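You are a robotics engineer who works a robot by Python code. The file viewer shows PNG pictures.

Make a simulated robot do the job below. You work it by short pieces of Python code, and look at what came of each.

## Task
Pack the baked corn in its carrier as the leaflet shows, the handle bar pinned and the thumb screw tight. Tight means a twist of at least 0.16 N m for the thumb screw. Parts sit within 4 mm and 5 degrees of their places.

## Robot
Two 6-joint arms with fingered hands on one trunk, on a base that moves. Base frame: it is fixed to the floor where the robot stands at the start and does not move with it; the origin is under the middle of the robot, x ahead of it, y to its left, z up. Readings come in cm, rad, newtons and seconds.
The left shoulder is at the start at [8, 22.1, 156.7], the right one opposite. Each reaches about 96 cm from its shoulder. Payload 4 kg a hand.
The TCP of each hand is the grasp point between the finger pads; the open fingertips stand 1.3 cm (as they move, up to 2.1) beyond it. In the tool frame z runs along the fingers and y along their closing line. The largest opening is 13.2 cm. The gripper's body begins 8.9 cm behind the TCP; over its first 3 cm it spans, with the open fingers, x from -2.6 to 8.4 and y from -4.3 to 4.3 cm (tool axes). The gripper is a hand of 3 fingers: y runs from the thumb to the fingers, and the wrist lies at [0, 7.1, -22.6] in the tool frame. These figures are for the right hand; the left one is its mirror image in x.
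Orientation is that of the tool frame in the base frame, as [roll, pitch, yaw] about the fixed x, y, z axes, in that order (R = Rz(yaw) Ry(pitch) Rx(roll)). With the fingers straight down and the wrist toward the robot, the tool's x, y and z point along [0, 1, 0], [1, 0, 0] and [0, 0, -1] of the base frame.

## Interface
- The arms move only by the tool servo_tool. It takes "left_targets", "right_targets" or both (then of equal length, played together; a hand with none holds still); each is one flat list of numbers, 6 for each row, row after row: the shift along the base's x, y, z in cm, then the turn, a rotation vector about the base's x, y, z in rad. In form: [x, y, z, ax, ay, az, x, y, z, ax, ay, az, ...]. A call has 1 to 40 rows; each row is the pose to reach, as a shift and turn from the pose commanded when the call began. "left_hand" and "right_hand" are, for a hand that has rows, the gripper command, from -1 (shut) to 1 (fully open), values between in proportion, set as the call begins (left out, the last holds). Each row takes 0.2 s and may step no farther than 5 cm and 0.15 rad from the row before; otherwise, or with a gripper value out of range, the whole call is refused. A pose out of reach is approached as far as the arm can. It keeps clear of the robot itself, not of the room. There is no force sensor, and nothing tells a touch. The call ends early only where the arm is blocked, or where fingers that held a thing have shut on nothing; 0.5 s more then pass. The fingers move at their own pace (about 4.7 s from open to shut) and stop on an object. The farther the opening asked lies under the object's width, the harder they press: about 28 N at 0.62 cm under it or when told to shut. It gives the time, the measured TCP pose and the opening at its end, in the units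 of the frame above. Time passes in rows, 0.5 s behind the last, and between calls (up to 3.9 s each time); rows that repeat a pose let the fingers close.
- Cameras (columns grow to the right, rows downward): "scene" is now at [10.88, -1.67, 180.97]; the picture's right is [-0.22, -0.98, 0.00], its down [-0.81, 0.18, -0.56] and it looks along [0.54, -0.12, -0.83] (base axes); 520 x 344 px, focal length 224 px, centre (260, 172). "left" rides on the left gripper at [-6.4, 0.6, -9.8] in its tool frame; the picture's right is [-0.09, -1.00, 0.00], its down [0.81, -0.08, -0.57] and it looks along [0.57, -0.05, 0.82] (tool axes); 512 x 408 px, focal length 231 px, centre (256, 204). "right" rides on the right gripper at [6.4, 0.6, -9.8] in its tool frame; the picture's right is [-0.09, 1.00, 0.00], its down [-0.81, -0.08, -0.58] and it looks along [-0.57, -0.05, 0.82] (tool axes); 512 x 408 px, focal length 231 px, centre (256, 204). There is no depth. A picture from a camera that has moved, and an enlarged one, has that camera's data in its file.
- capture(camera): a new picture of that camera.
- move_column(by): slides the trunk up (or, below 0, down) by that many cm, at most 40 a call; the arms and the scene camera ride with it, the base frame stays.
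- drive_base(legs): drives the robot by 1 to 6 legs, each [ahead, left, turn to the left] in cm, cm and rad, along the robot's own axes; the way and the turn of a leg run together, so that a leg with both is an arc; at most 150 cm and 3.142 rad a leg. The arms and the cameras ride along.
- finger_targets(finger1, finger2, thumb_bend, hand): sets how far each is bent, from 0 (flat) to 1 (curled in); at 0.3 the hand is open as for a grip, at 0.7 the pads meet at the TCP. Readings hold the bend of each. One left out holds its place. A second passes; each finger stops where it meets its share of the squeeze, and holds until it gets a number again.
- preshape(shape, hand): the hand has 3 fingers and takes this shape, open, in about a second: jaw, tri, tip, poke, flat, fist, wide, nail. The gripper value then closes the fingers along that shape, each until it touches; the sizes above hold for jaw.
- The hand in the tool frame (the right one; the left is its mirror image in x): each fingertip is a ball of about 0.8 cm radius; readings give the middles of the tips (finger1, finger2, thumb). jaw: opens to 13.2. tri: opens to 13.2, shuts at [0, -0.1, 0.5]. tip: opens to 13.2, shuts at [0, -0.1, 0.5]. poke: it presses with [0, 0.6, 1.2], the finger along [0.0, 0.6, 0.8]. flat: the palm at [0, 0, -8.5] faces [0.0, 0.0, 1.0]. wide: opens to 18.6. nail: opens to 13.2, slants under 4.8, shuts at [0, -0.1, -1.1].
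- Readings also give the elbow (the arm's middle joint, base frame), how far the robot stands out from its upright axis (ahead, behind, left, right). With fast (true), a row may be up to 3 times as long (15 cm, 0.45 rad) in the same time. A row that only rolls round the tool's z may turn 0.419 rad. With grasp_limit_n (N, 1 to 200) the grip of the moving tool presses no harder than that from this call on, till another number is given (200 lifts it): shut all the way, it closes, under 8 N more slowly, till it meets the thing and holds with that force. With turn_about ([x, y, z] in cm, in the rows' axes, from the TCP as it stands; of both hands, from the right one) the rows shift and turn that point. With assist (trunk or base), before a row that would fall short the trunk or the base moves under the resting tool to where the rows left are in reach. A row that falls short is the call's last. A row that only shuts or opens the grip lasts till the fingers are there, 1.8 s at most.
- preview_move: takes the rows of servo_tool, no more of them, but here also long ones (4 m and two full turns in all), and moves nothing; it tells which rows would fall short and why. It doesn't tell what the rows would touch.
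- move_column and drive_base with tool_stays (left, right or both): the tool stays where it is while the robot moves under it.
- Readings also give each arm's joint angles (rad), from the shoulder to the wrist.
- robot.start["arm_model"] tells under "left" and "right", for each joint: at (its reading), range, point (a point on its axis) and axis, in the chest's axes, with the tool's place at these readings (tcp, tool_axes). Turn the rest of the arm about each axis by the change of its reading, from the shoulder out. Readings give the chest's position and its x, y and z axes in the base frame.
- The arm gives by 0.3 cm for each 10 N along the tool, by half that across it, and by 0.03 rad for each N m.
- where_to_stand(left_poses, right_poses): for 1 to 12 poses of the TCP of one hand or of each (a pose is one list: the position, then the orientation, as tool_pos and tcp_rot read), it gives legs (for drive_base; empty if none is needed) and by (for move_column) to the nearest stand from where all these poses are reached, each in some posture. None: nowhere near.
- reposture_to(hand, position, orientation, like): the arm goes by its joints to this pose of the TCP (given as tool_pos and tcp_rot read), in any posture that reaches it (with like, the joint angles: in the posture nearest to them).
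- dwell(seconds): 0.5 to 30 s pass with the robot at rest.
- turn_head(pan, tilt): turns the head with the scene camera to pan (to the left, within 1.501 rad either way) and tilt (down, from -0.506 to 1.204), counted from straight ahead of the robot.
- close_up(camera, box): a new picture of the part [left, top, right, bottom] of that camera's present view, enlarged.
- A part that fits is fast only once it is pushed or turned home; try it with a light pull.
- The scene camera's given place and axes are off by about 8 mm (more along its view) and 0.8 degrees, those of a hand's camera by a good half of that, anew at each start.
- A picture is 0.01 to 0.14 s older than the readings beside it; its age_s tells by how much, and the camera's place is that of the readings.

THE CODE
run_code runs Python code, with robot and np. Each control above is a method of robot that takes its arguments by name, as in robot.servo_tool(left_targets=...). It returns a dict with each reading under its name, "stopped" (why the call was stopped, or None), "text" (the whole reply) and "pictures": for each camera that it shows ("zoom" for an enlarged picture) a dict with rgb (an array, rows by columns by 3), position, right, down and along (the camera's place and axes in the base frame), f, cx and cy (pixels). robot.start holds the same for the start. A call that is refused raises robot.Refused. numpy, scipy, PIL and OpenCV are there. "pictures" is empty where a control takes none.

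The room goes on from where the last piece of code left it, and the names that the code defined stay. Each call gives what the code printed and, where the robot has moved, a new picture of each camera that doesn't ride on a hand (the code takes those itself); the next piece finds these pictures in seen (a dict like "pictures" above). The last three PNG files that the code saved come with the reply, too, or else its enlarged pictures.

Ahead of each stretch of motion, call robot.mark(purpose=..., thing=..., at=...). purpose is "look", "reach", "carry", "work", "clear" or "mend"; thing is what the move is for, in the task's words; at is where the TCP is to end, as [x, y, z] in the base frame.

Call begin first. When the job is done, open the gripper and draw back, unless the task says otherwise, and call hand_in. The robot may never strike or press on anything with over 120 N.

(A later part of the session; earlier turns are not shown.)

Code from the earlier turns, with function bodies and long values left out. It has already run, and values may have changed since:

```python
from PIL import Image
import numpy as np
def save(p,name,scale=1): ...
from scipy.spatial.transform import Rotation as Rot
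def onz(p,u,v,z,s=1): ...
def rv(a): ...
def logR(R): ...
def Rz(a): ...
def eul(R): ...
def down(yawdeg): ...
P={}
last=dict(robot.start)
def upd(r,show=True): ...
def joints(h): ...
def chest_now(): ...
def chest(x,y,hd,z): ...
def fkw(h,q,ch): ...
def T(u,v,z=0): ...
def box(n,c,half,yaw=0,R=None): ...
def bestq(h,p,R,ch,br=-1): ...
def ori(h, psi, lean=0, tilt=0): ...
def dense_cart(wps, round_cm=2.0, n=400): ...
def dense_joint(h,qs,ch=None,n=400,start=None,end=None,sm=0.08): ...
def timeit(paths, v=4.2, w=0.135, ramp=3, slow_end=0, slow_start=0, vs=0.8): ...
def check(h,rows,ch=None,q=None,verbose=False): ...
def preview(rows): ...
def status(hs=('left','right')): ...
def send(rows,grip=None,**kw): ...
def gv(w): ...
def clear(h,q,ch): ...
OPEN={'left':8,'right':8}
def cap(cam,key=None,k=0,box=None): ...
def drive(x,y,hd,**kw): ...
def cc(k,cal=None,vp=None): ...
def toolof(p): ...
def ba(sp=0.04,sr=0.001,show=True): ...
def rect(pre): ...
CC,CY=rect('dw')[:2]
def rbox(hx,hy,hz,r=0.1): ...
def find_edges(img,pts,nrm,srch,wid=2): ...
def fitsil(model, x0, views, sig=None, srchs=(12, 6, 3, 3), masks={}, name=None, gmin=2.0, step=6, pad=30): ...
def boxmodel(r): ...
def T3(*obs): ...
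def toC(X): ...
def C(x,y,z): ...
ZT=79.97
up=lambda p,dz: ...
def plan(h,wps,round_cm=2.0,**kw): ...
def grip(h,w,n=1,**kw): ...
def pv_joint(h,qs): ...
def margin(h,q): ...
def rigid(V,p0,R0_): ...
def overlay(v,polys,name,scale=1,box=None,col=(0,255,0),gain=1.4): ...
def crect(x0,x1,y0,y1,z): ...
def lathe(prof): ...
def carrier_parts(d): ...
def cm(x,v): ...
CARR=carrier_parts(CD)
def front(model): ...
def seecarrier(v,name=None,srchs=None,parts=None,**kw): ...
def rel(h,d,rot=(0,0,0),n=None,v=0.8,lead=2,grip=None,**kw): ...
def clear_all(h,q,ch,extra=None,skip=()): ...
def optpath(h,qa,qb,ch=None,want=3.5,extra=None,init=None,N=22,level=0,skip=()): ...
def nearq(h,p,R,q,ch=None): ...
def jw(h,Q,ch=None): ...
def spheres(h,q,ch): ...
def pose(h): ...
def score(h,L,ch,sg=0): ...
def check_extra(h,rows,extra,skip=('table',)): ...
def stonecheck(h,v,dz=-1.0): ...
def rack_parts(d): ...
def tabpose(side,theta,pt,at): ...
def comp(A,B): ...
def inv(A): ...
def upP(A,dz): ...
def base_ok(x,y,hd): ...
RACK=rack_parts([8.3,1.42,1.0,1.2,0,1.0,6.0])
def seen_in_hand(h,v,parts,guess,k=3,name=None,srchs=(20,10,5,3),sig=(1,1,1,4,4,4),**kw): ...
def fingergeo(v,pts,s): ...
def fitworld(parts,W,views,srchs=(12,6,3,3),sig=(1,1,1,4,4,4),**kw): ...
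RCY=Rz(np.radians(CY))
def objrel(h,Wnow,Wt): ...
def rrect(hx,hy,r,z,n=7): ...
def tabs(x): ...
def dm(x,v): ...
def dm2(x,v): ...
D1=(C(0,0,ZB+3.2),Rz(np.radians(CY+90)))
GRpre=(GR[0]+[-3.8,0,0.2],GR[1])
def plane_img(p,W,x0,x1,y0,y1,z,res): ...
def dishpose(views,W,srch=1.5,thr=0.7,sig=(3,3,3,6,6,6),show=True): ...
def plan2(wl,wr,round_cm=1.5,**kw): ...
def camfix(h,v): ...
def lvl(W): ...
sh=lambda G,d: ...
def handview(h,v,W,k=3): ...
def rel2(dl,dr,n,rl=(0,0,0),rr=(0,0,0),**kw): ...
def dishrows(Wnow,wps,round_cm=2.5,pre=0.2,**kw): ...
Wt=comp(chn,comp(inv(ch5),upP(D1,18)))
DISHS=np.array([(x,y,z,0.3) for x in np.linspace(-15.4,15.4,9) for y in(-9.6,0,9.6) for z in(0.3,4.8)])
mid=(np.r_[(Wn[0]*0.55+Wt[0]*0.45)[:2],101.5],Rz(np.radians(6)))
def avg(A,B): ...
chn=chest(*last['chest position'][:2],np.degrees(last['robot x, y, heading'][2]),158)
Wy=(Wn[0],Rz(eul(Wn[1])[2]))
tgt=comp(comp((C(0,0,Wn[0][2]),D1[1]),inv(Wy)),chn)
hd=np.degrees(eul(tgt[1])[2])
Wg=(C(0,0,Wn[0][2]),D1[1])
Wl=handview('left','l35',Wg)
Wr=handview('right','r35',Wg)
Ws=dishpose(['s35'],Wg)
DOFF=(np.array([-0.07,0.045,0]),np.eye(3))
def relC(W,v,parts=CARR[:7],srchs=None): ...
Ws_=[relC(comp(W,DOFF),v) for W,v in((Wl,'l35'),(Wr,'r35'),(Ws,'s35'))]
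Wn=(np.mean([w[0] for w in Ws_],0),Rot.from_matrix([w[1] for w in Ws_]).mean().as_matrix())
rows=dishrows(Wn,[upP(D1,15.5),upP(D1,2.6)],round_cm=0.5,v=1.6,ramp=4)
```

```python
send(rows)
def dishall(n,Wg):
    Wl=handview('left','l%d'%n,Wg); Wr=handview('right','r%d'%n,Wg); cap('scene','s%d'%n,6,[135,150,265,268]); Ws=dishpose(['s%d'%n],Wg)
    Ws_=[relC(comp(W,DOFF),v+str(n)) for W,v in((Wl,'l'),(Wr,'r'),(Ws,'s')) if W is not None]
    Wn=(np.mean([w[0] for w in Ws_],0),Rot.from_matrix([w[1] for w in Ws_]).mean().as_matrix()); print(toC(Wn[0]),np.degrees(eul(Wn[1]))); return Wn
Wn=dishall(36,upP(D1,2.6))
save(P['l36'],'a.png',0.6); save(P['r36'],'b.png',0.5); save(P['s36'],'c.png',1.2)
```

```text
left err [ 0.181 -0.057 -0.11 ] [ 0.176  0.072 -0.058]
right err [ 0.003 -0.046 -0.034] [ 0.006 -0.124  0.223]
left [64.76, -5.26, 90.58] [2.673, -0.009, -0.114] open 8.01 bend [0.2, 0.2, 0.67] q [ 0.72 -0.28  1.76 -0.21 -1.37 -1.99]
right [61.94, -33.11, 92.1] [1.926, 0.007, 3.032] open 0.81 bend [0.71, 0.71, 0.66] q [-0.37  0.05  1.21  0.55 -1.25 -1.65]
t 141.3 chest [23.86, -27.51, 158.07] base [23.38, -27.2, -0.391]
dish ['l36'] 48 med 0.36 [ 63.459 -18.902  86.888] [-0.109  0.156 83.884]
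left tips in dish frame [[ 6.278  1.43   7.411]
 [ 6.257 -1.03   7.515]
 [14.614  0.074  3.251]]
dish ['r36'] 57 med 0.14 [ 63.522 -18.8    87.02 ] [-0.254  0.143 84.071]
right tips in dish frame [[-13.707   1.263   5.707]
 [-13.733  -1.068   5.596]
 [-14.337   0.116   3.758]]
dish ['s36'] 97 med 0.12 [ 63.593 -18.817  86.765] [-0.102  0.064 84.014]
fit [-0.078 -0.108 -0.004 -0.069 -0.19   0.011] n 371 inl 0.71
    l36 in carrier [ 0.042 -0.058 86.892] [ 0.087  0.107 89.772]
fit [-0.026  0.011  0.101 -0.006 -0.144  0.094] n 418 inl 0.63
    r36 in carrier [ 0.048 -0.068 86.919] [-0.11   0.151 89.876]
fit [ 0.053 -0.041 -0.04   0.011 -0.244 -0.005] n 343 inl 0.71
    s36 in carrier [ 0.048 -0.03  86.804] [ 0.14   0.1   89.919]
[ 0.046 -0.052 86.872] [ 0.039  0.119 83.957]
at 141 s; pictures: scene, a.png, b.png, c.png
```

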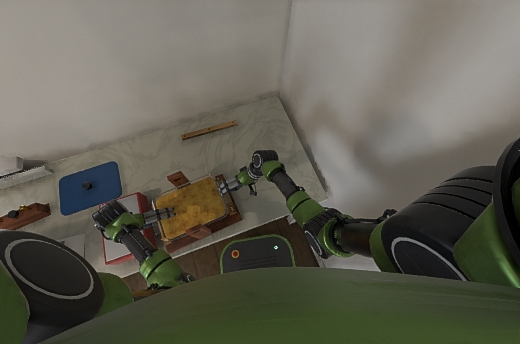

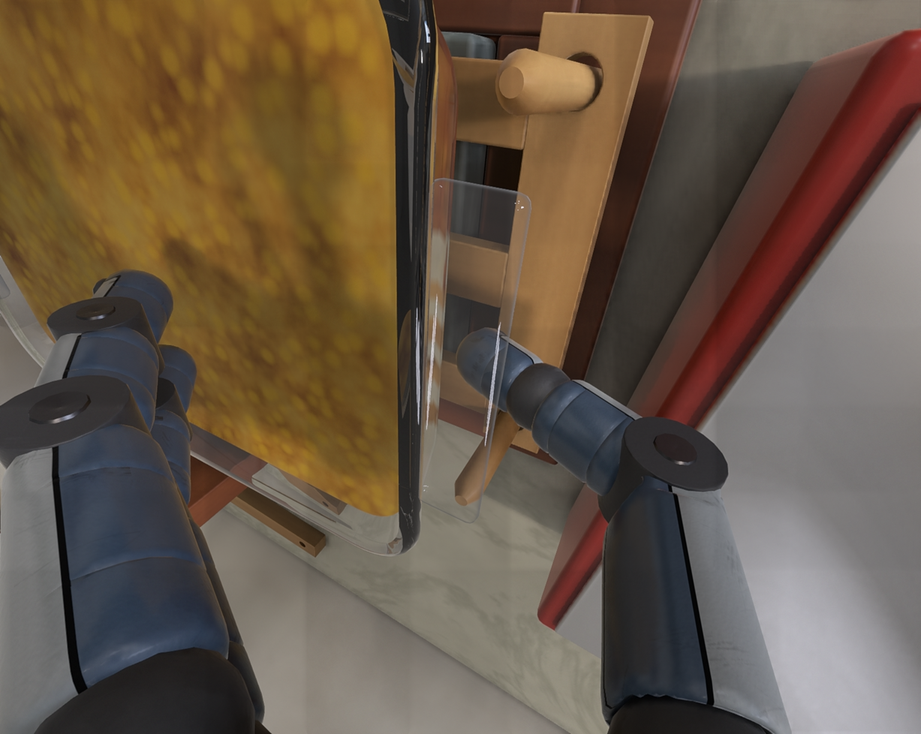

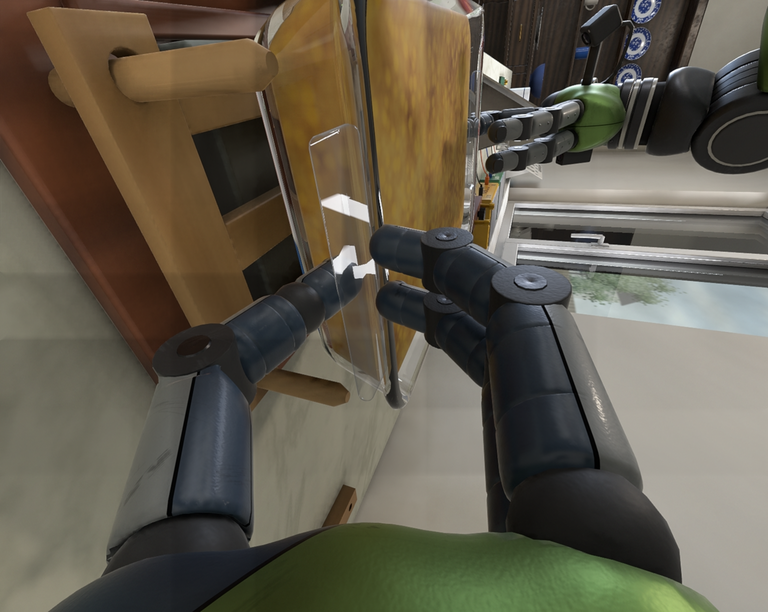

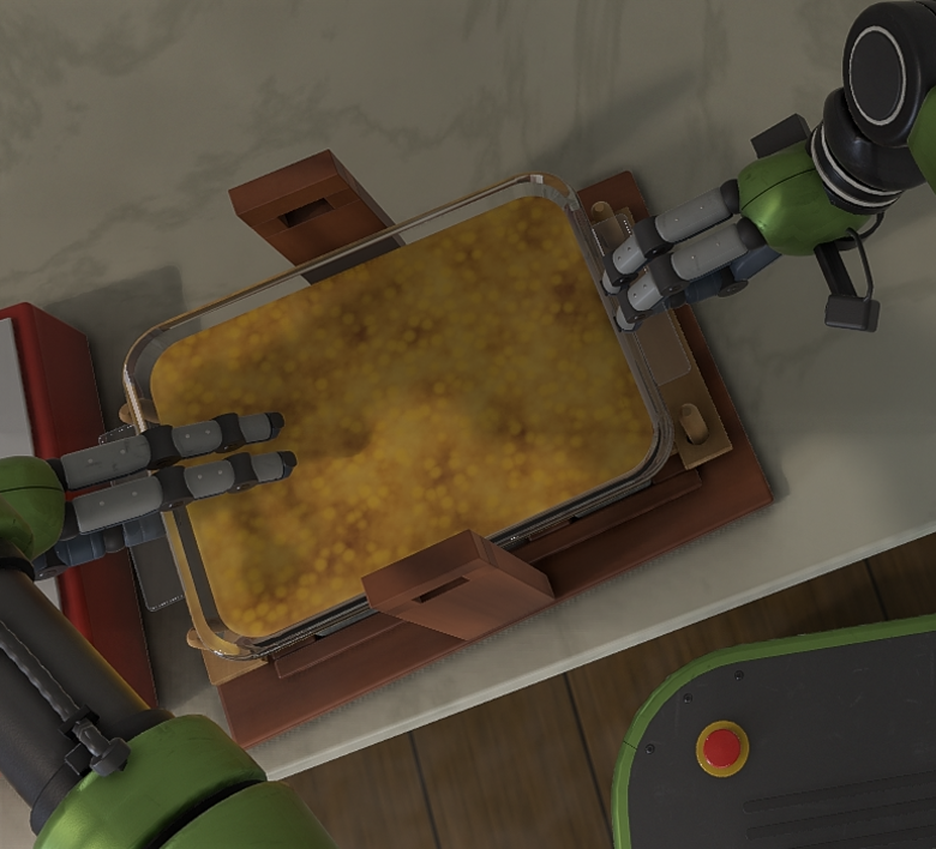

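```python
ey=RCY[:,1]; ez=np.array([0,0,1.]); c=RCY@[-0.04,0.05,0]
L=[c*t-ez*z+ey*o for t,z,o in((0.5,0.5,0),(1,1.2,0),(1,1.8,0),(1,2.25,0),(1,2.55,0),(1,2.8,0.25),(1,2.95,0.55))]
Rr=[c*t-ez*z for t,z in((0.5,0.5),(1,1.2),(1,1.8),(1,2.25),(1,2.55),(1,2.8),(1,2.95))]
upd(robot.servo_tool(left_targets=[float(x) for d in L for x in(*d,0,0,0)],right_targets=[float(x) for d in Rr for x in(*d,0,0,0)])); status()
Wn=dishall(37,D1)
save(P['l37'],'a.png',0.6); save(P['r37'],'b.png',0.5)
```

```text
left [64.7, -4.75, 87.84] [2.678, -0.007, -0.118] open 7.36 bend [0.2, 0.2, 0.83] q [ 0.74 -0.26  1.65 -0.21 -1.29 -1.98]
right [61.98, -32.93, 89.63] [1.921, 0.009, 3.034] open 0.85 bend [0.7, 0.71, 0.66] q [-0.37  0.09  1.07  0.57 -1.17 -1.71]
t 143.1 chest [23.6, -27.56, 158.13] base [23.38, -27.21, -0.391]
dish ['l37'] 42 med 0.35 [ 63.275 -18.856  84.739] [ 0.096 -0.034 83.975]
left tips in dish frame [[ 6.645  1.455  6.916]
 [ 6.616 -1.004  7.032]
 [14.512  0.062  3.153]]
dish ['r37'] 56 med 0.11 [ 63.66  -18.727  84.541] [-0.008  0.044 84.067]
right tips in dish frame [[-13.658   1.299   5.623]
 [-13.677  -1.09    5.754]
 [-14.54    0.057   3.761]]
dish ['s37'] 97 med 0.08 [ 63.598 -18.743  84.368] [-0.086 -0.19  84.187]
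fit [ 0.011 -0.208 -0.078  0.109 -0.205 -0.079] n 360 inl 0.68
    l37 in carrier [-0.252  0.076 84.818] [ 0.289  0.096 89.953]
fit [ 0.097 -0.031 -0.031 -0.071 -0.019 -0.025] n 486 inl 0.73
    r37 in carrier [ 0.036  0.042 84.572] [ 0.019 -0.025 89.991]
fit [ 0.04  -0.037  0.121  0.067 -0.366  0.01 ] n 356 inl 0.75
    s37 in carrier [ 0.057  0.045 84.246] [ 0.272 -0.086 90.075]
[-0.053  0.054 84.545] [ 0.193 -0.005 84.107]
at 143 s; pictures: scene, a.png, b.png
```

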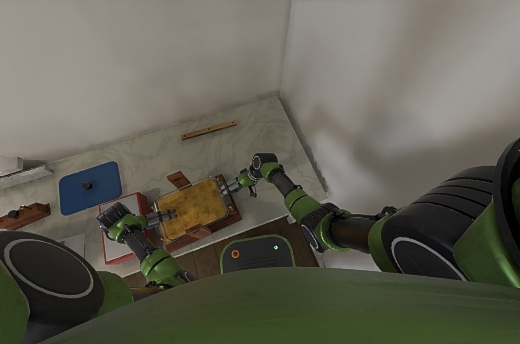

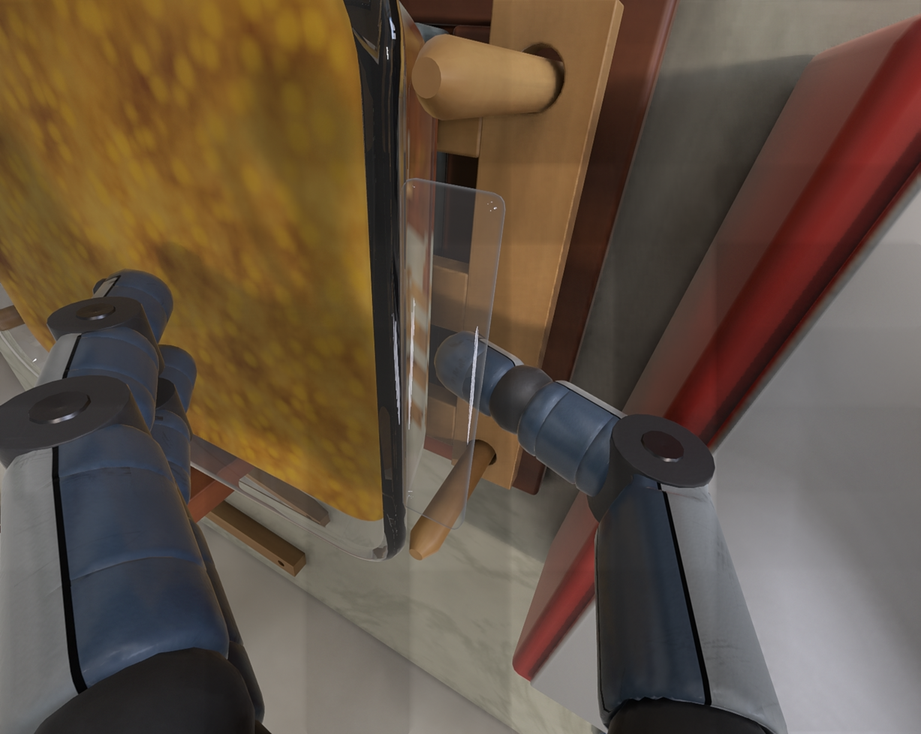

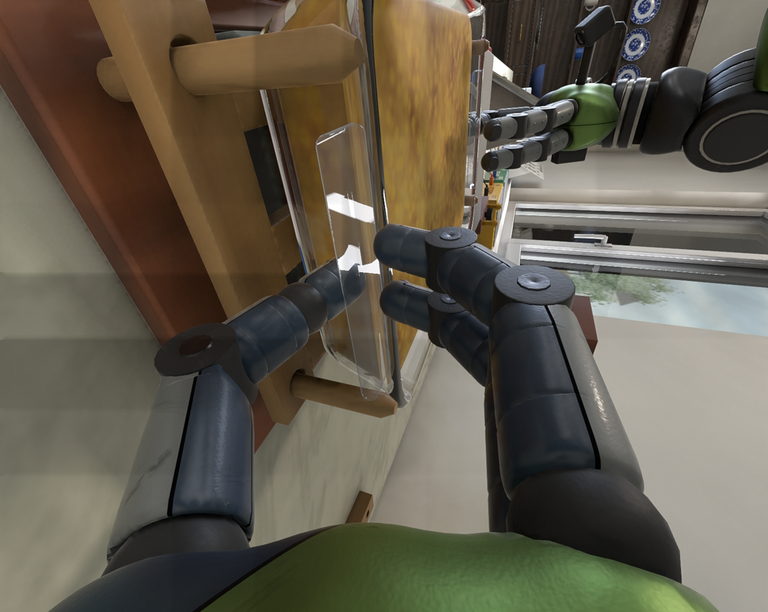

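```python
robot.mark(purpose='clear',thing='dish of baked corn',at=comp(D1,GRpre)[0].tolist())
upd(robot.finger_targets(thumb_bend=0.67,hand='left')); print(last['left_fingertips'],last['left_bend'])
grip('right',2.6,grasp_limit_n=200)
Wn=dishall(38,D1)
save(P['l38'],'a.png',0.6); save(P['r38'],'b.png',0.5)
```

```text
[[-1.26, 8.4, 0.02], [1.2, 8.44, -0.06], [0.05, -1.76, 0.51]] [0.2, 0.2, 0.66]
right [61.85, -32.93, 89.36] [1.928, 0.006, 3.032] open 2.63 bend [0.62, 0.62, 0.62] q [-0.38  0.09  1.06  0.56 -1.16 -1.7 ]
t 146.2 chest [23.59, -27.51, 158.11] base [23.38, -27.2, -0.391]
[[1.21, 2.19, 0.54], [-1.19, 2.05, 0.52], [0.04, -2.19, 0.38]]
dish ['l38'] 42 med 0.28 [ 63.325 -18.754  84.604] [ 0.139 -0.073 84.015]
left tips in dish frame [[ 6.51   1.582  6.989]
 [ 6.481 -0.877  7.101]
 [15.398  0.134  2.246]]
dish ['r38'] 49 med 0.13 [ 63.644 -18.66   84.639] [ 0.002 -0.031 84.094]
right tips in dish frame [[-12.94    1.465   6.57 ]
 [-13.026  -0.935   6.462]
 [-14.632   0.28    2.531]]
dish ['s38'] 94 med 0.10 [ 63.617 -18.633  84.402] [-0.002 -0.175 84.207]
fit [-0.054 -0.174 -0.082 -0.008 -0.069 -0.097] n 396 inl 0.67
    l38 in carrier [-0.156  0.143 84.686] [ 0.208 -0.073 90.011]
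fit [ 0.078 -0.048  0.076 -0.067 -0.182 -0.002] n 492 inl 0.72
    r38 in carrier [ 0.043  0.127 84.564] [ 0.189 -0.079 89.994]
fit [ 0.042 -0.01   0.207  0.095 -0.389  0.053] n 357 inl 0.73
    s38 in carrier [ 0.066  0.131 84.195] [ 0.375 -0.042 90.052]
[-0.015  0.134 84.482] [ 0.258 -0.065 84.12 ]
at 146 s; pictures: scene, a.png, b.png
```

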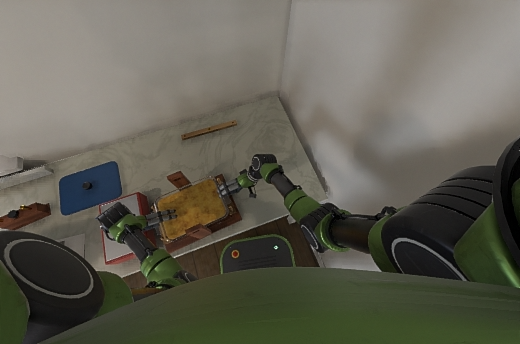

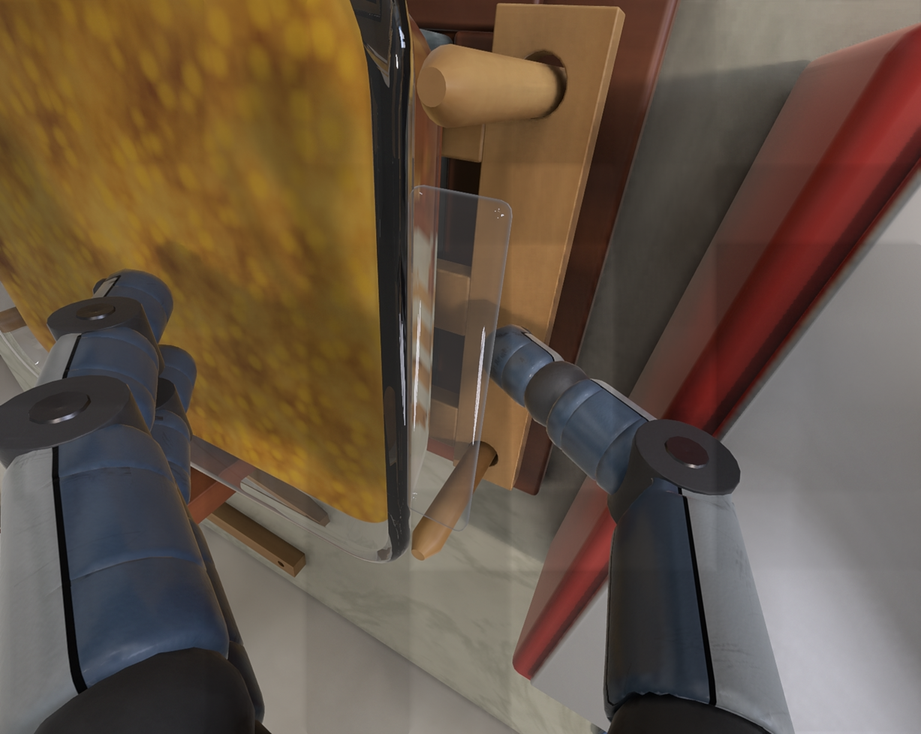

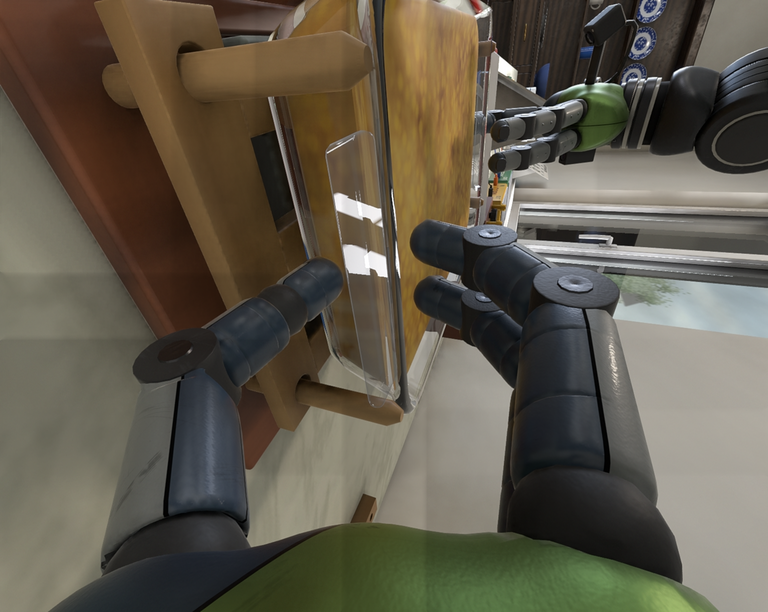

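```python
WDISH=Wn
def lid_parts(x):
    hx,hy,r,z0,z1,kr,k0,k1,nr=x
    return [np.r_[rrect(hx,hy,r,z0),rrect(hx,hy,r,z1)],lathe([(nr,k0-0.4),(kr,k0),(kr,k1-0.25),(kr-0.25,k1)]),lathe([(nr,z1),(nr,k0)])]
c=onz(cc('s3'),241,257,83.8); print(c)
xl=fitsil(lambda x,v:[b@Rz(np.radians(x[2])).T+[x[0],x[1],ZT] for b in lid_parts(x[3:])],[c[0],c[1],-9,9.85,13.55,3,0.5,0.9,1.7,2.5,4.0,1.0],['s0','s3','l3z','l9','l12z','s13','l15'],srchs=(14,8,4,3),step=5,name='a.png')
```

```text
[99.126 18.784 83.8  ]
fit [99.376 18.839 -9.928  9.882 13.479  3.084  0.675  1.036  1.727  2.56   3.992  1.204] n 2587 inl 0.64
at 146 s; pictures: none, as the robot has not moved
```

```python
Image.open('a.png').resize((936,1338)).save('b.png')
LID0=(np.array([xl[0],xl[1],ZT]),Rz(np.radians(xl[2]))); LID=lid_parts(xl[3:]); gL=up(LID0[0],3.6); pLid=C(0,0,84.5+5.1-0.65+3.6)
OPEN['left']=5;OPEN['right']=4
def sc(h,L,ch,sg=0):
    m=9
    for p,R in L:
        q=bestq(h,p,R,ch)
        if q is None or q[5]*sg<0: return -9
        m=min(m,margin(h,q).min(),q[2]-0.35,(clear_all(h,q,ch)[:10].min())/12)
    return round(float(m),2)
res=[]
for u in (36,39,42,45):
  for v in (0,4,8,12,16,20):
    for hd in (-35,-25,-15,-5,5):
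      for z in (150,154,158):
        x,y,_=T(u,v)
        if not base_ok(x,y,hd): continue
        ch=chest(x,y,hd,z)
        b1=sc('right',[((98.4,-42.5,80),ori('right',167.5,-8)),((98.4,-42.5,90),ori('right',175,-8)),(C(28,0,96.6),ori('right',CY-90,-8)),(C(14.3,0,96.6),ori('right',CY-90,-8))],ch,1)
        if b1<0: continue
        b2=sc('right',[(C(x_,0,z_),down(CY-90)) for x_,z_ in((11,102),(7.8,98),(-7.6,98))],ch,1)
        li=max((sc('left',[(gL,down(ps)),(up(gL,15),down(ps)),(up(pLid,13),down(ps+4)),(pLid,down(ps+4))],ch,np.sign(ps)),ps) for ps in(-170,-155,-140,70,85))
        pk=max((sc('left',[((99.8,51.4,89.7),down(ps)),((99.8,51.4,97),down(ps))],ch),ps) for ps in(-130,150,170))
        res.append((min(b1,b2,li[0],pk[0]),b1,b2,li,pk,u,v,hd,z))
res.sort(reverse=True); print(*res[:15],sep='\n')
```

```text
(0.18, 0.23, 0.23, (0.18, 85), (0.35, 170), 45, 4, -5, 158)
(0.15, 0.23, 0.2, (0.15, 85), (0.33, 150), 42, 4, -5, 154)
(0.14, 0.24, 0.31, (0.16, 85), (0.14, -130), 45, 0, -5, 158)
(0.14, 0.15, 0.15, (0.14, 85), (0.22, 170), 45, 0, 5, 154)
(0.12, 0.17, 0.22, (0.12, 85), (0.24, 170), 42, 0, -5, 154)
(0.12, 0.12, 0.16, (0.13, 85), (0.25, -130), 36, 0, -5, 150)
(0.11, 0.23, 0.19, (0.11, 85), (0.32, 150), 45, 4, -5, 154)
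(0.11, 0.14, 0.11, (0.15, 85), (0.26, 170), 36, 4, -5, 150)
(0.11, 0.14, 0.11, (0.11, 85), (0.28, 150), 39, 4, -5, 150)
(0.1, 0.1, 0.22, (0.19, 85), (0.31, 170), 39, 4, -5, 154)
(0.08, 0.14, 0.2, (0.08, 85), (0.33, 170), 45, 0, -5, 154)
(0.08, 0.08, 0.12, (0.08, 85), (0.29, 170), 39, 0, -5, 150)
(0.07, 0.19, 0.24, (0.07, 85), (0.23, -130), 39, 0, -5, 154)
(0.07, 0.15, 0.08, (0.07, 85), (0.21, 150), 42, 4, -5, 150)
(0.07, 0.13, 0.07, (0.1, 85), (0.29, 170), 42, 0, 5, 150)
at 146 s; pictures: b.png
```

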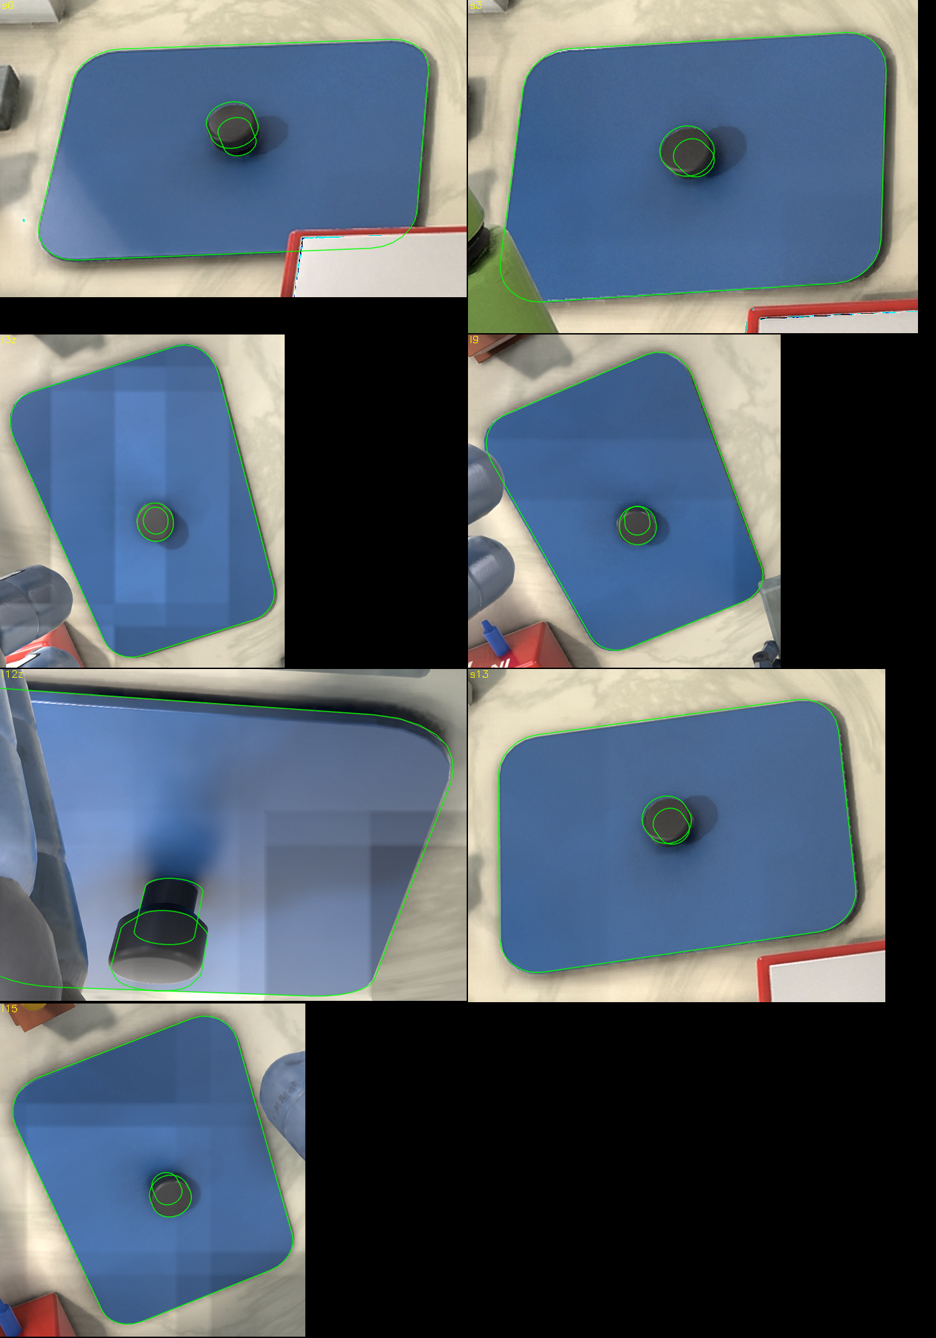

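```python
box('dish',C(0,0,87),(9.9,13.6,2.6),CY); box('tabs',C(0,0,89.1),(5.2,15.7,0.4),CY); box('lid0',up(LID0[0],2),(1.8,1.8,2),0)
ST6=(44.0,-4.0,-5,158.1); ch6=chest(*ST6); ch=chest_now()
RL=down(85); qL6=bestq('left',up(gL,17),ori('left',85,0,-8),ch6); qR6=np.array([-0.15,0.15,1.85,0.25,-1.45,0.6]); print(qL6,fkw('right',qR6,ch)[0],fkw('left',qL6,ch)[0])
pl_,Rl_=pose('left'); pr_,Rr_=pose('right'); OPEN['left']=14; OPEN['right']=3
l1=(pl_+ey*1.7+ez*1.3,Rl_); l2=(pl_+ey*3.2+ez*8,Rl_); r1=(pr_-ey*3.5+ez*0.3,Rr_); r2=(pr_-ey*6+ez*4,Rr_)
QL=optpath('left',nearq('left',*l2,joints('left')),qL6,want=4); QR=optpath('right',nearq('right',*r2,joints('right')),qR6,want=5)
rows=timeit({'left':dense_cart([(pl_,Rl_),l1]+jw('left',QL),0.6,800),'right':dense_cart([(pr_,Rr_),r1]+jw('right',QR),0.6,800)},w=0.145,slow_start=2.5,vs=0.9)
check('left',rows['left'],verbose=True);check('right',rows['right'][5:]);preview(rows)
print([np.round(toC(p)-toC(pl_),2) for p,R in rows['left'][:6]]); print([np.round(toC(p)-toC(pr_),2) for p,R in rows['right'][:7]])
for t in np.linspace(0,1,7):
    c=chest(23.6+(44-23.6)*t,-27.5+23.5*t,-22.4+17.4*t,158.1); print(clear('left',qL6,c),clear('right',qR6,c))
```

```text
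[ 0.203  0.223  1.498  0.565 -1.806  1.479] [ 80.737 -64.979 117.204] [ 83.203 -22.25  100.498]
0 [64.7 -4.2 88.5] [ 0.74 -0.25  1.67 -0.22 -1.3  -1.99] (-2.2, 'tip-red')
1 [64.7 -3.5 89. ] [ 0.76 -0.25  1.68 -0.21 -1.32 -2.02] (-2.9, 'tip-red')
2 [64.8 -3.1 89.8] [ 0.78 -0.25  1.7  -0.21 -1.33 -2.03] (-3.1, 'tip-red')
3 [64.8 -2.8 90.9] [ 0.79 -0.25  1.74 -0.21 -1.37 -2.05] (-2.0, 'tip-red')
4 [64.9 -2.4 92.8] [ 0.8  -0.25  1.8  -0.21 -1.42 -2.07] (-0.0, 'tip-red')
5 [65.1 -1.8 95.6] [ 0.81 -0.25  1.88 -0.2  -1.49 -2.1 ] (2.7, 'tip-red')
6 [66.9 -2.6 96.5] [ 0.8  -0.24  1.89 -0.19 -1.52 -1.96] (3.5, 'tip-red')
7 [68.9 -3.4 97.1] [ 0.77 -0.24  1.9  -0.17 -1.54 -1.8 ] (3.9, 'tip-red')
8 [70.9 -4.1 97.7] [ 0.75 -0.22  1.9  -0.15 -1.56 -1.64] (4.3, 'tip-red')
9 [72.8 -4.7 98.2] [ 0.72 -0.21  1.9  -0.13 -1.57 -1.48] (4.6, 'tip-red')
10 [74.8 -5.4 98.7] [ 0.7  -0.2   1.89 -0.1  -1.58 -1.32] (4.8, 'tip-red')
11 [76.7 -6.  99. ] [ 0.67 -0.18  1.87 -0.07 -1.59 -1.16] (4.4, 'tip-dwBL')
12 [78.6 -6.7 99.2] [ 0.65 -0.16  1.85 -0.03 -1.6  -1.  ] (4.1, 'tip-dwBL')
13 [80.3 -7.3 99.4] [ 0.62 -0.14  1.82  0.01 -1.6  -0.84] (4.0, 'tip-dish')
14 [82.  -8.  99.5] [ 0.6  -0.12  1.8   0.05 -1.61 -0.68] (4.1, 'tip-dish')
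15 [83.5 -8.7 99.5] [ 0.57 -0.09  1.77  0.1  -1.61 -0.52] (4.8, 'tip-dish')
16 [84.9 -9.4 99.6] [ 0.54 -0.06  1.74  0.14 -1.62 -0.36] (5.9, 'tip-dish')
17 [ 86.1 -10.2  99.6] [ 0.51 -0.04  1.71  0.19 -1.63 -0.2 ] (6.5, 'cam-postB')
18 [ 87.  -11.   99.7] [ 0.48 -0.01  1.69  0.23 -1.64 -0.03] (5.4, 'finger-postB')
19 [ 87.7 -12.   99.8] [ 0.45  0.02  1.67  0.27 -1.66  0.14] (4.4, 'finger-postB')
20 [ 88.1 -13.   99.9] [ 0.42  0.04  1.65  0.31 -1.68  0.31] (3.9, 'finger-postB')
21 [ 88.2 -14.1 100. ] [ 0.38  0.07  1.63  0.35 -1.7   0.48] (4.0, 'finger-postB')
22 [ 88.  -15.2 100. ] [ 0.35  0.1   1.61  0.38 -1.72  0.65] (4.5, 'finger-postB')
23 [ 87.5 -16.5 100.1] [ 0.32  0.12  1.6   0.42 -1.74  0.82] (4.9, 'finger-postB')
24 [ 86.7 -17.9 100.1] [ 0.29  0.15  1.57  0.46 -1.76  0.99] (5.2, 'finger-postB')
25 [ 85.7 -19.3 100.1] [ 0.26  0.17  1.55  0.49 -1.77  1.15] (5.6, 'finger-postB')
26 [ 84.5 -20.7 100.2] [ 0.23  0.2   1.53  0.53 -1.79  1.32] (6.3, 'finger-postB')
27 [ 83.7 -21.7 100.4] [ 0.21  0.22  1.51  0.55 -1.8   1.42] (7.0, 'finger-postB')
28 [ 83.2 -22.3 100.5] [ 0.2   0.22  1.5   0.57 -1.8   1.48] (7.4, 'finger-postB')
left 29 rows; margin(j,row) (0.17, 1, 0) clear (-3.1, 'tip-red', 2) maxstep 0.17 sing 1.30 q_end [ 0.2   0.22  1.5   0.57 -1.8   1.48]
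right 24 rows; margin(j,row) (0.41, 1, 7) clear (3.3, 'tip-tabs', 0) maxstep 0.15 sing 1.31 q_end [-0.15  0.15  1.85  0.25 -1.45  0.6 ]
every row is in reach
left fingertips at the last pose, as now bent (base frame): [[87.5, -15.0, 101.7], [85.3, -14.1, 101.7], [82.6, -23.7, 99.9]]
right fingertips at the last pose, as now bent (base frame): [[82.0, -65.6, 119.1], [80.6, -67.2, 118.0], [80.8, -63.6, 115.3]]
[array([0.  , 0.69, 0.53]), array([0.  , 1.34, 1.1 ]), array([0.01, 1.78, 1.85]), array([0.01, 2.08, 3.  ]), array([0.03, 2.49, 4.91]), array([0.14, 3.07, 7.68])]
[array([ 0.  , -0.64,  0.05]), array([ 0.  , -1.29,  0.11]), array([ 0.  , -1.96,  0.17]), array([ 0.  , -2.83,  0.27]), array([ 0.01, -3.93,  0.96]), array([ 0.02, -5.2 ,  2.73]), array([ 0.72, -6.49,  4.4 ])]
(7.5, 'finger-postB') (12.0, 'wrist-rightwall')
(7.8, 'tip-postB') (17.6, 'upper-rightwall')
(10.7, 'tip-postB') (13.9, 'tip-backwall')
(14.5, 'tip-red') (10.3, 'tip-backwall')
(13.7, 'cam-backwall') (6.9, 'tip-backwall')
(12.5, 'cam-backwall') (3.6, 'tip-backwall')
(9.8, 'fore-leaflet') (0.5, 'tip-backwall')
at 146 s; pictures: scene
```

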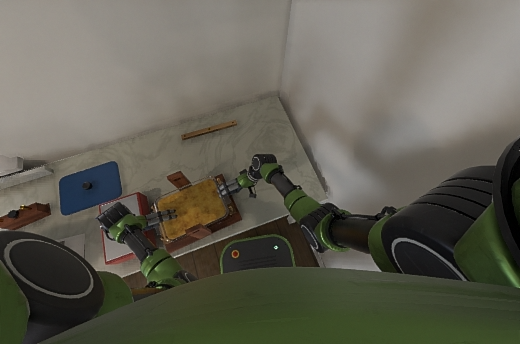

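```python
qR6=np.array([0.0,-0.12,1.97,0.35,-1.6,1.0]); print(fkw('right',qR6,ch)[0],fkw('right',qR6,ch6)[0])
QR=optpath('right',nearq('right',*r2,joints('right')),qR6,want=5)
rows=timeit({'left':dense_cart([(pl_,Rl_),l1]+jw('left',QL),0.6,800),'right':dense_cart([(pr_,Rr_),r1]+jw('right',QR),0.6,800)},w=0.145,slow_start=2.5,vs=0.9)
check('right',rows['right'][5:]); ok=True
for t in np.linspace(0,1,7):
    c=chest(23.6+(44-23.6)*t,-27.5+23.5*t,-22.4+17.4*t,158.1); cl=clear('right',qR6,c); print(cl); ok&=cl[0]>4
print([np.round(toC(p)-toC(pr_),2) for p,R in rows['right'][:7]])
if ok:
    robot.mark(purpose='clear',thing='dish of baked corn',at=rows['right'][-1][0].tolist())
    send(rows)
    cap('scene','s39',6,[135,150,265,268]); Ws=dishpose(['s39'],D1); relC(comp(Ws,DOFF),'s39'); save(P['s39'],'a.png')
```

```text
[ 62.897 -67.174 105.098] [ 93.398 -30.153 105.144]
right 23 rows; margin(j,row) (0.23, 1, 14) clear (4.6, 'tip-tabs', 0) maxstep 0.20 sing 1.36 q_end [ 0.   -0.12  1.97  0.35 -1.6   1.  ]
(7.6, 'wrist-rightwall')
(13.9, 'wrist-rightwall')
(20.3, 'wrist-rightwall')
(18.5, 'finger-dwBR')
(15.2, 'finger-postB')
(13.0, 'finger-postB')
(13.5, 'upper-postF')
[array([-0.  , -0.8 ,  0.07]), array([ 0.  , -1.62,  0.14]), array([ 0.  , -2.47,  0.22]), array([ 0.  , -3.53,  0.56]), array([ 0.01, -4.7 ,  2.01]), array([ 0.18, -6.36,  4.05]), array([ 0.63, -7.37,  4.39])]
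left err [-0.053  0.06   0.02 ] [0.076 0.398 0.123]
right err [-0.064  0.091 -0.075] [-0.037  0.094 -0.199]
left [83.15, -22.19, 100.52] [3.006, -0.006, 2.755] open 8.74 bend [0.2, 0.2, 0.66] q [ 0.21  0.22  1.51  0.57 -1.82  1.48]
right [62.85, -67.19, 105.04] [2.598, -0.397, 0.202] open 2.62 bend [0.62, 0.62, 0.62] q [-0.   -0.13  1.98  0.35 -1.6   1.01]
t 152.3 chest [23.63, -27.64, 157.98] base [23.38, -27.2, -0.391]
dish ['s39'] 93 med 0.08 [ 63.625 -18.646  84.384] [-0.085  0.025 84.159]
fit [ 0.052 -0.007  0.119  0.07  -0.344  0.041] n 305 inl 0.82
    s39 in carrier [ 0.063  0.113 84.264] [ 0.25   0.131 90.017]
at 152 s; pictures: scene, a.png
```

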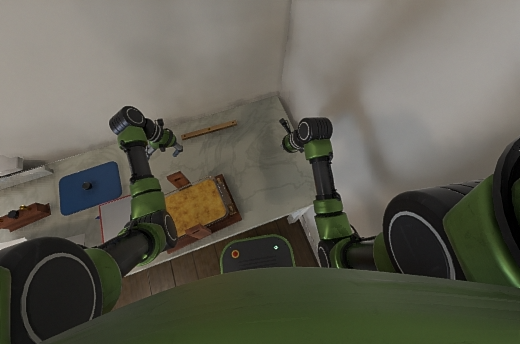

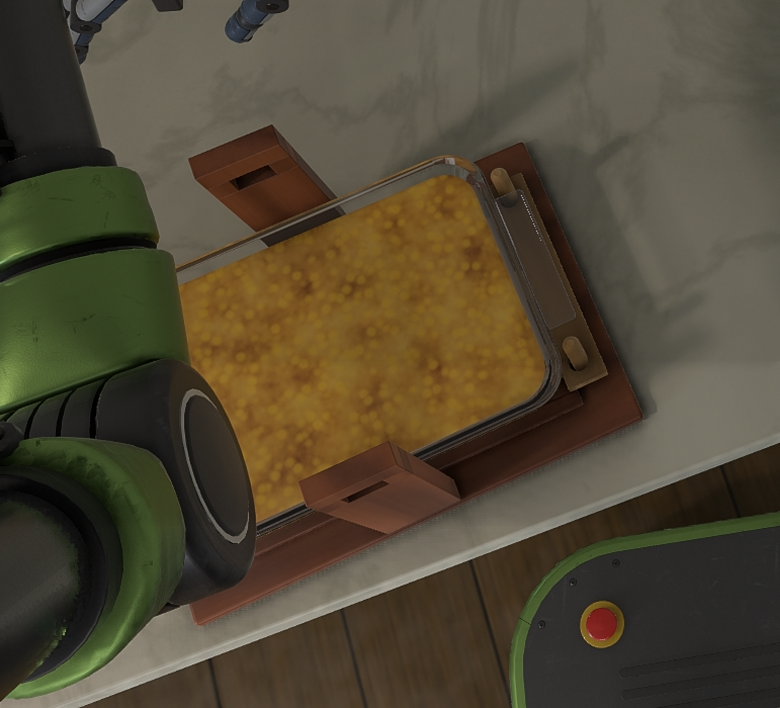

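```python
robot.mark(purpose='reach',thing='lid, by its knob',at=gL.tolist())
drive(*ST6[:3])
cap('scene','s40',6,[200,125,360,272]); cap('right','r40',4); save(P['r40'],'c.png',0.45)
OPEN['left']=6; OPEN['right']=4; ch=chest_now()
gL=up(LID0[0],3.6)-RL[:,1]*0.15
BAR0=(np.array([98.40,-42.49,ZT+0.9]),Rz(np.radians(-12.47+90))); BAR=[rbox(14.5,1.1,0.9,0.06)]
RBar=ori('right',167.53,-7,-3); gBar=up(BAR0[0],0.82)
qb=bestq('right',up(gBar,8),RBar,ch); print(qb,bestq('right',gBar,RBar,ch))
rows=timeit({'left':dense_cart([pose('left'),(up(gL,6),RL),(gL,RL)],2),'right':dense_joint('right',[joints('right'),qb],end=(up(gBar,8),RBar))},w=0.14)
check('left',rows['left']);check('right',rows['right']);preview(rows)
```

```text
left [99.28, 19.49, 100.51] [3.008, -0.008, 3.059] open 8.74 bend [0.2, 0.2, 0.66] q [ 0.21  0.22  1.51  0.57 -1.82  1.48]
right [93.12, -29.51, 105.07] [2.596, -0.398, 0.512] open 2.62 bend [0.62, 0.62, 0.62] q [-0.   -0.13  1.98  0.35 -1.6   1.  ]
t 154.9 chest [43.97, -3.78, 158.0] base [43.34, -3.52, -0.086]
[ 0.306  0.249  1.131  0.294 -0.768  2.863] [ 0.306  0.404  0.634  0.48  -0.45   2.639]
left 19 rows; margin(j,row) (0.2, 4, 0) clear (0.9, 'tip-lid0', 16) maxstep 0.07 sing 1.37 q_end [ 0.26  0.42  0.68  0.69 -1.37  1.07]
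right 19 rows; margin(j,row) (0.14, 5, 18) clear (4.1, 'finger-backwall', 18) maxstep 0.11 sing 0.77 q_end [ 0.31  0.25  1.13  0.29 -0.77  2.86]
every row is in reach
left fingertips at the last pose, as now bent (base frame): [[101.2, 26.7, 83.7], [98.8, 26.9, 83.7], [99.1, 16.7, 83.3]]
right fingertips at the last pose, as now bent (base frame): [[96.0, -43.3, 89.1], [96.5, -41.0, 89.4], [100.5, -43.1, 89.1]]
at 155 s; pictures: scene, c.png
```

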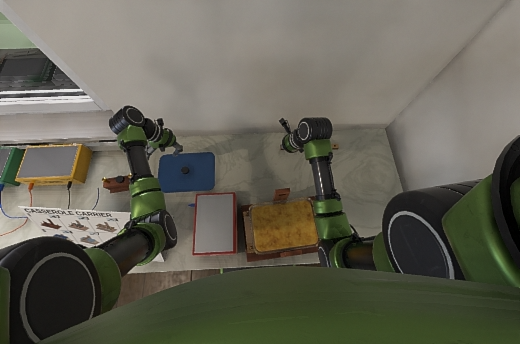

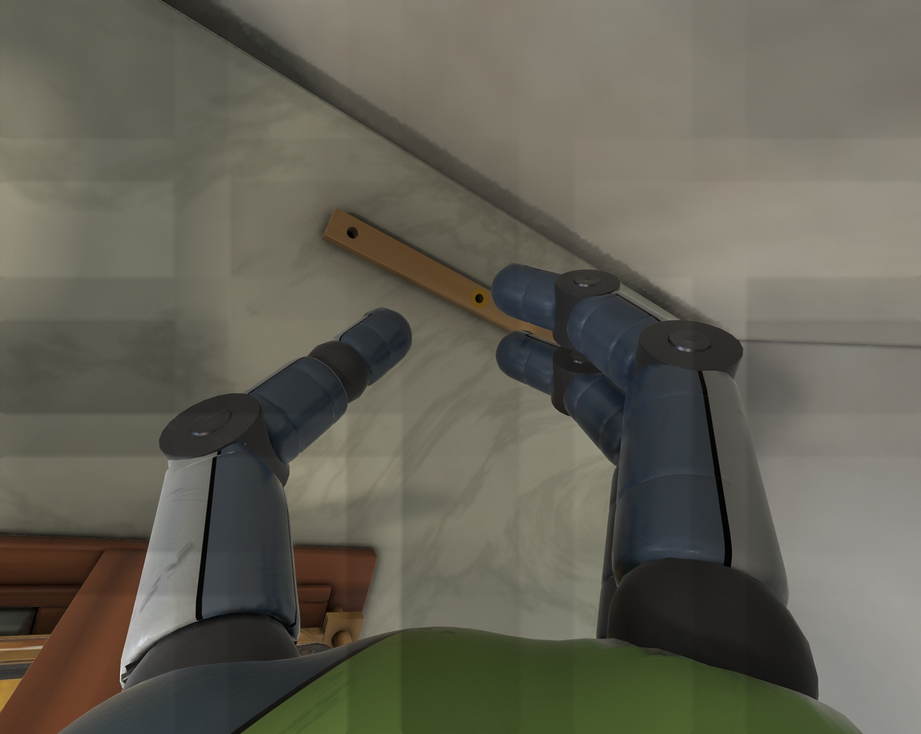

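```python
send(rows,grip={'left':gv(5.4),'right':gv(4.0)},grasp_limit_n=200)
cap('left','l41',3); print(last['left_fingertips'])
HL,W=seen_in_hand('left','l41',LID[:2],comp(inv(toolof(P['l41'])),LID0),sig=(1,1,.3,.2,.2,.5),srchs=(14,7,3),name='b.png'); print(HL[0])
save(P['l41'],'a.png',0.6)
```

```text
left err [-0.143 -0.198  0.068] [ 0.018 -0.079  0.292]
right err [-0.123 -0.155 -0.109] [0.107 0.296 0.038]
left [99.34, 18.47, 83.62] [3.141, 0.002, 3.06] open 5.47 bend [0.53, 0.54, 0.53] q [ 0.26  0.39  0.72  0.69 -1.38  1.08]
right [98.17, -42.71, 89.54] [3.083, 0.124, -1.789] open 4.07 bend [0.58, 0.58, 0.58] q [ 0.31  0.24  1.14  0.29 -0.78  2.86]
t 159.9 chest [44.0, -4.0, 158.11] base [43.33, -3.53, -0.086]
[[-1.17, 3.49, 0.66], [1.23, 3.46, 0.47], [-0.05, -3.6, 0.36]]
fit [-0.112 -0.16  -0.056 -0.041  0.111  0.1  ] n 348 inl 0.77
[-0.148  0.178  3.742]
at 160 s; pictures: scene, b.png, a.png
```

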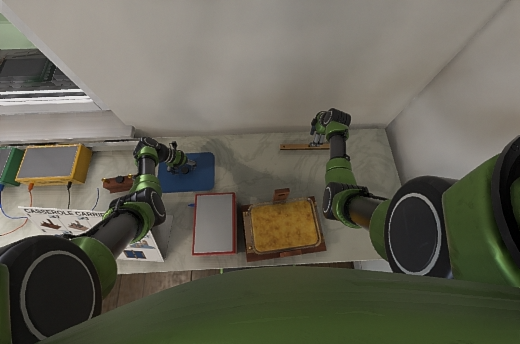

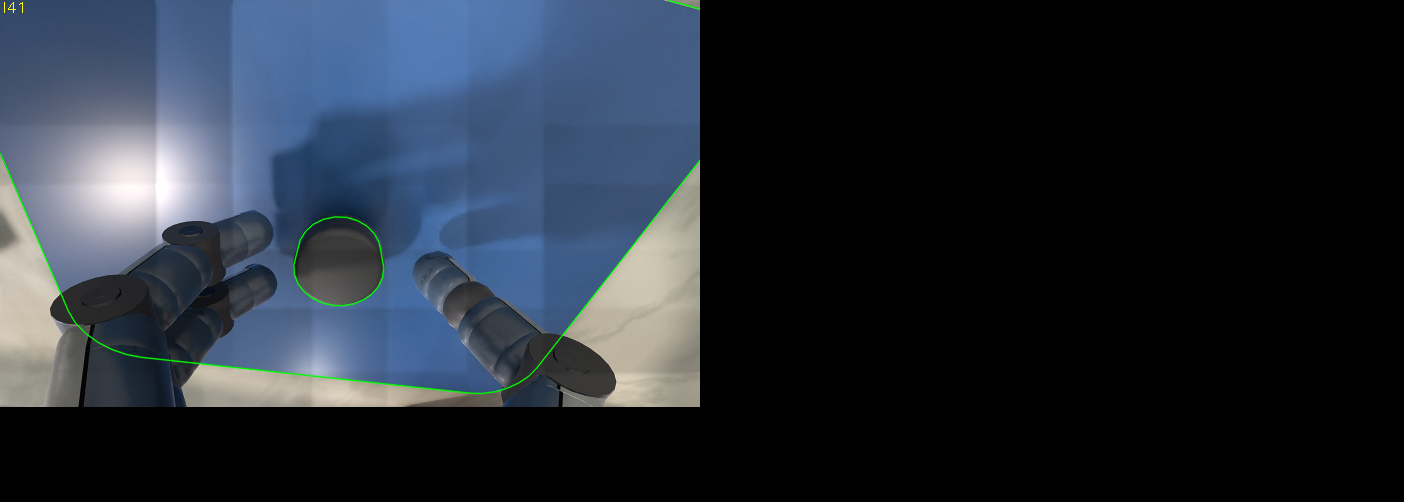

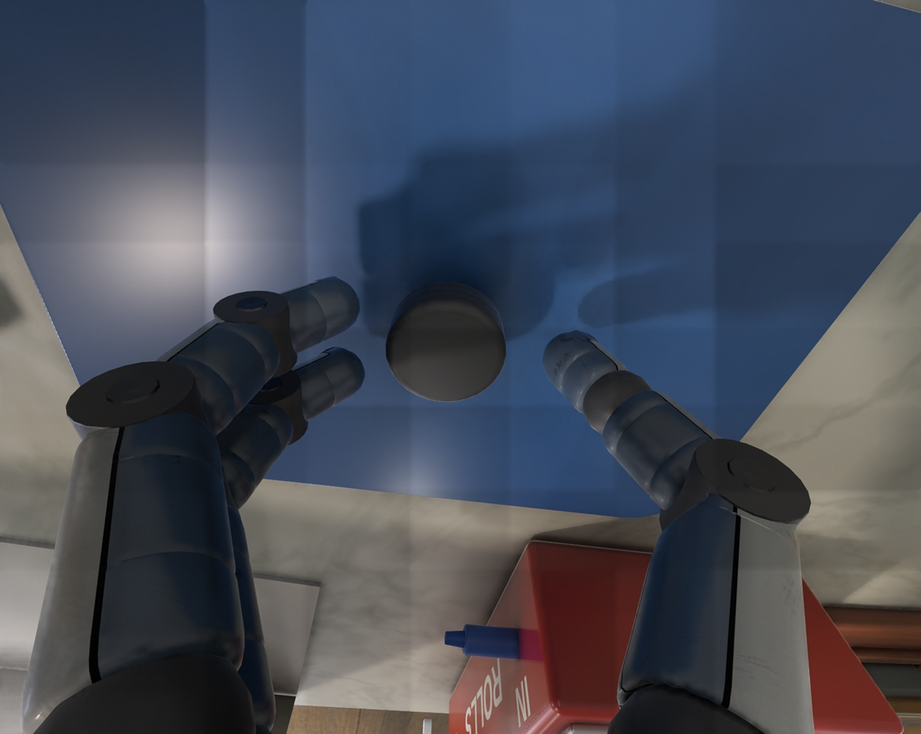

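```python
rel('left',RL[:,0]*-0.15-ez*0.2,n=1,grip=0)
grip('left',0)
robot.mark(purpose='carry',thing='lid onto the dish',at=pLid.tolist())
HL,W=seen_in_hand('left','l42',LID[:2],comp(inv(toolof(cap('left'))),W),sig=(1,1,.3,2,2,2),srchs=(14,7,3)); print(HL[0],np.degrees(eul(W[1])))
wps=[upP(LID0,13),(np.array([86,3,102]),Rz(np.radians(-7))),(C(0,0.1,102.3),RCY),(C(0,0.1,101.2),RCY)]
rows=plan('left',[comp(w,inv(HL)) for w in wps],round_cm=2.5,v=3.8)
EXL=np.array([(*(HL[0]+HL[1]@[x,y,0.5]),0.5) for x in np.linspace(-9.4,9.4,7) for y in np.linspace(-13,13,9)])
check_extra('left',rows['left'],EXL,skip=('table','lid0')); preview(rows)
```

```text
moved [ 0.155 -0.108 -0.165] [-0.001  0.025 -0.195]
left [99.4, 18.34, 83.43] [3.141, 0.001, 3.057] open 3.82 bend [0.58, 0.58, 0.59] q [ 0.26  0.4   0.7   0.69 -1.36  1.07]
t 160.6 chest [44.01, -4.0, 158.11] base [43.33, -3.53, -0.086]
left [99.39, 18.34, 83.39] [3.142, 0.002, 3.057] open 2.69 bend [0.62, 0.61, 0.62] q [ 0.26  0.4   0.69  0.69 -1.36  1.07]
t 161.4 chest [44.02, -4.0, 158.11] base [43.33, -3.53, -0.086]
[[-1.18, 2.11, 0.46], [1.19, 2.35, 0.47], [0.01, -2.03, 0.35]]
fit [ 0.114 -0.073  0.062  0.185  0.168 -0.439] n 355 inl 0.82
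[-0.022  0.178  3.491] [  0.093   0.3   -10.266]
left 20 rows; margin(j,row) (0.21, 5, 19) clear (-0.6, 'tip-lid0', 0) maxstep 0.18 sing 1.21 q_end [-1.16 -0.18  2.06  0.23 -1.21  2.79]
load (0.9, 'postB', 19)
every row is in reach
left fingertips at the last pose, as now bent (base frame): [[64.7, -16.7, 104.3], [62.3, -16.5, 104.2], [63.5, -20.8, 104.3]]
at 161 s; pictures: scene, 1675_zoom.png, 1676_zoom.png, 1677_zoom.png
```

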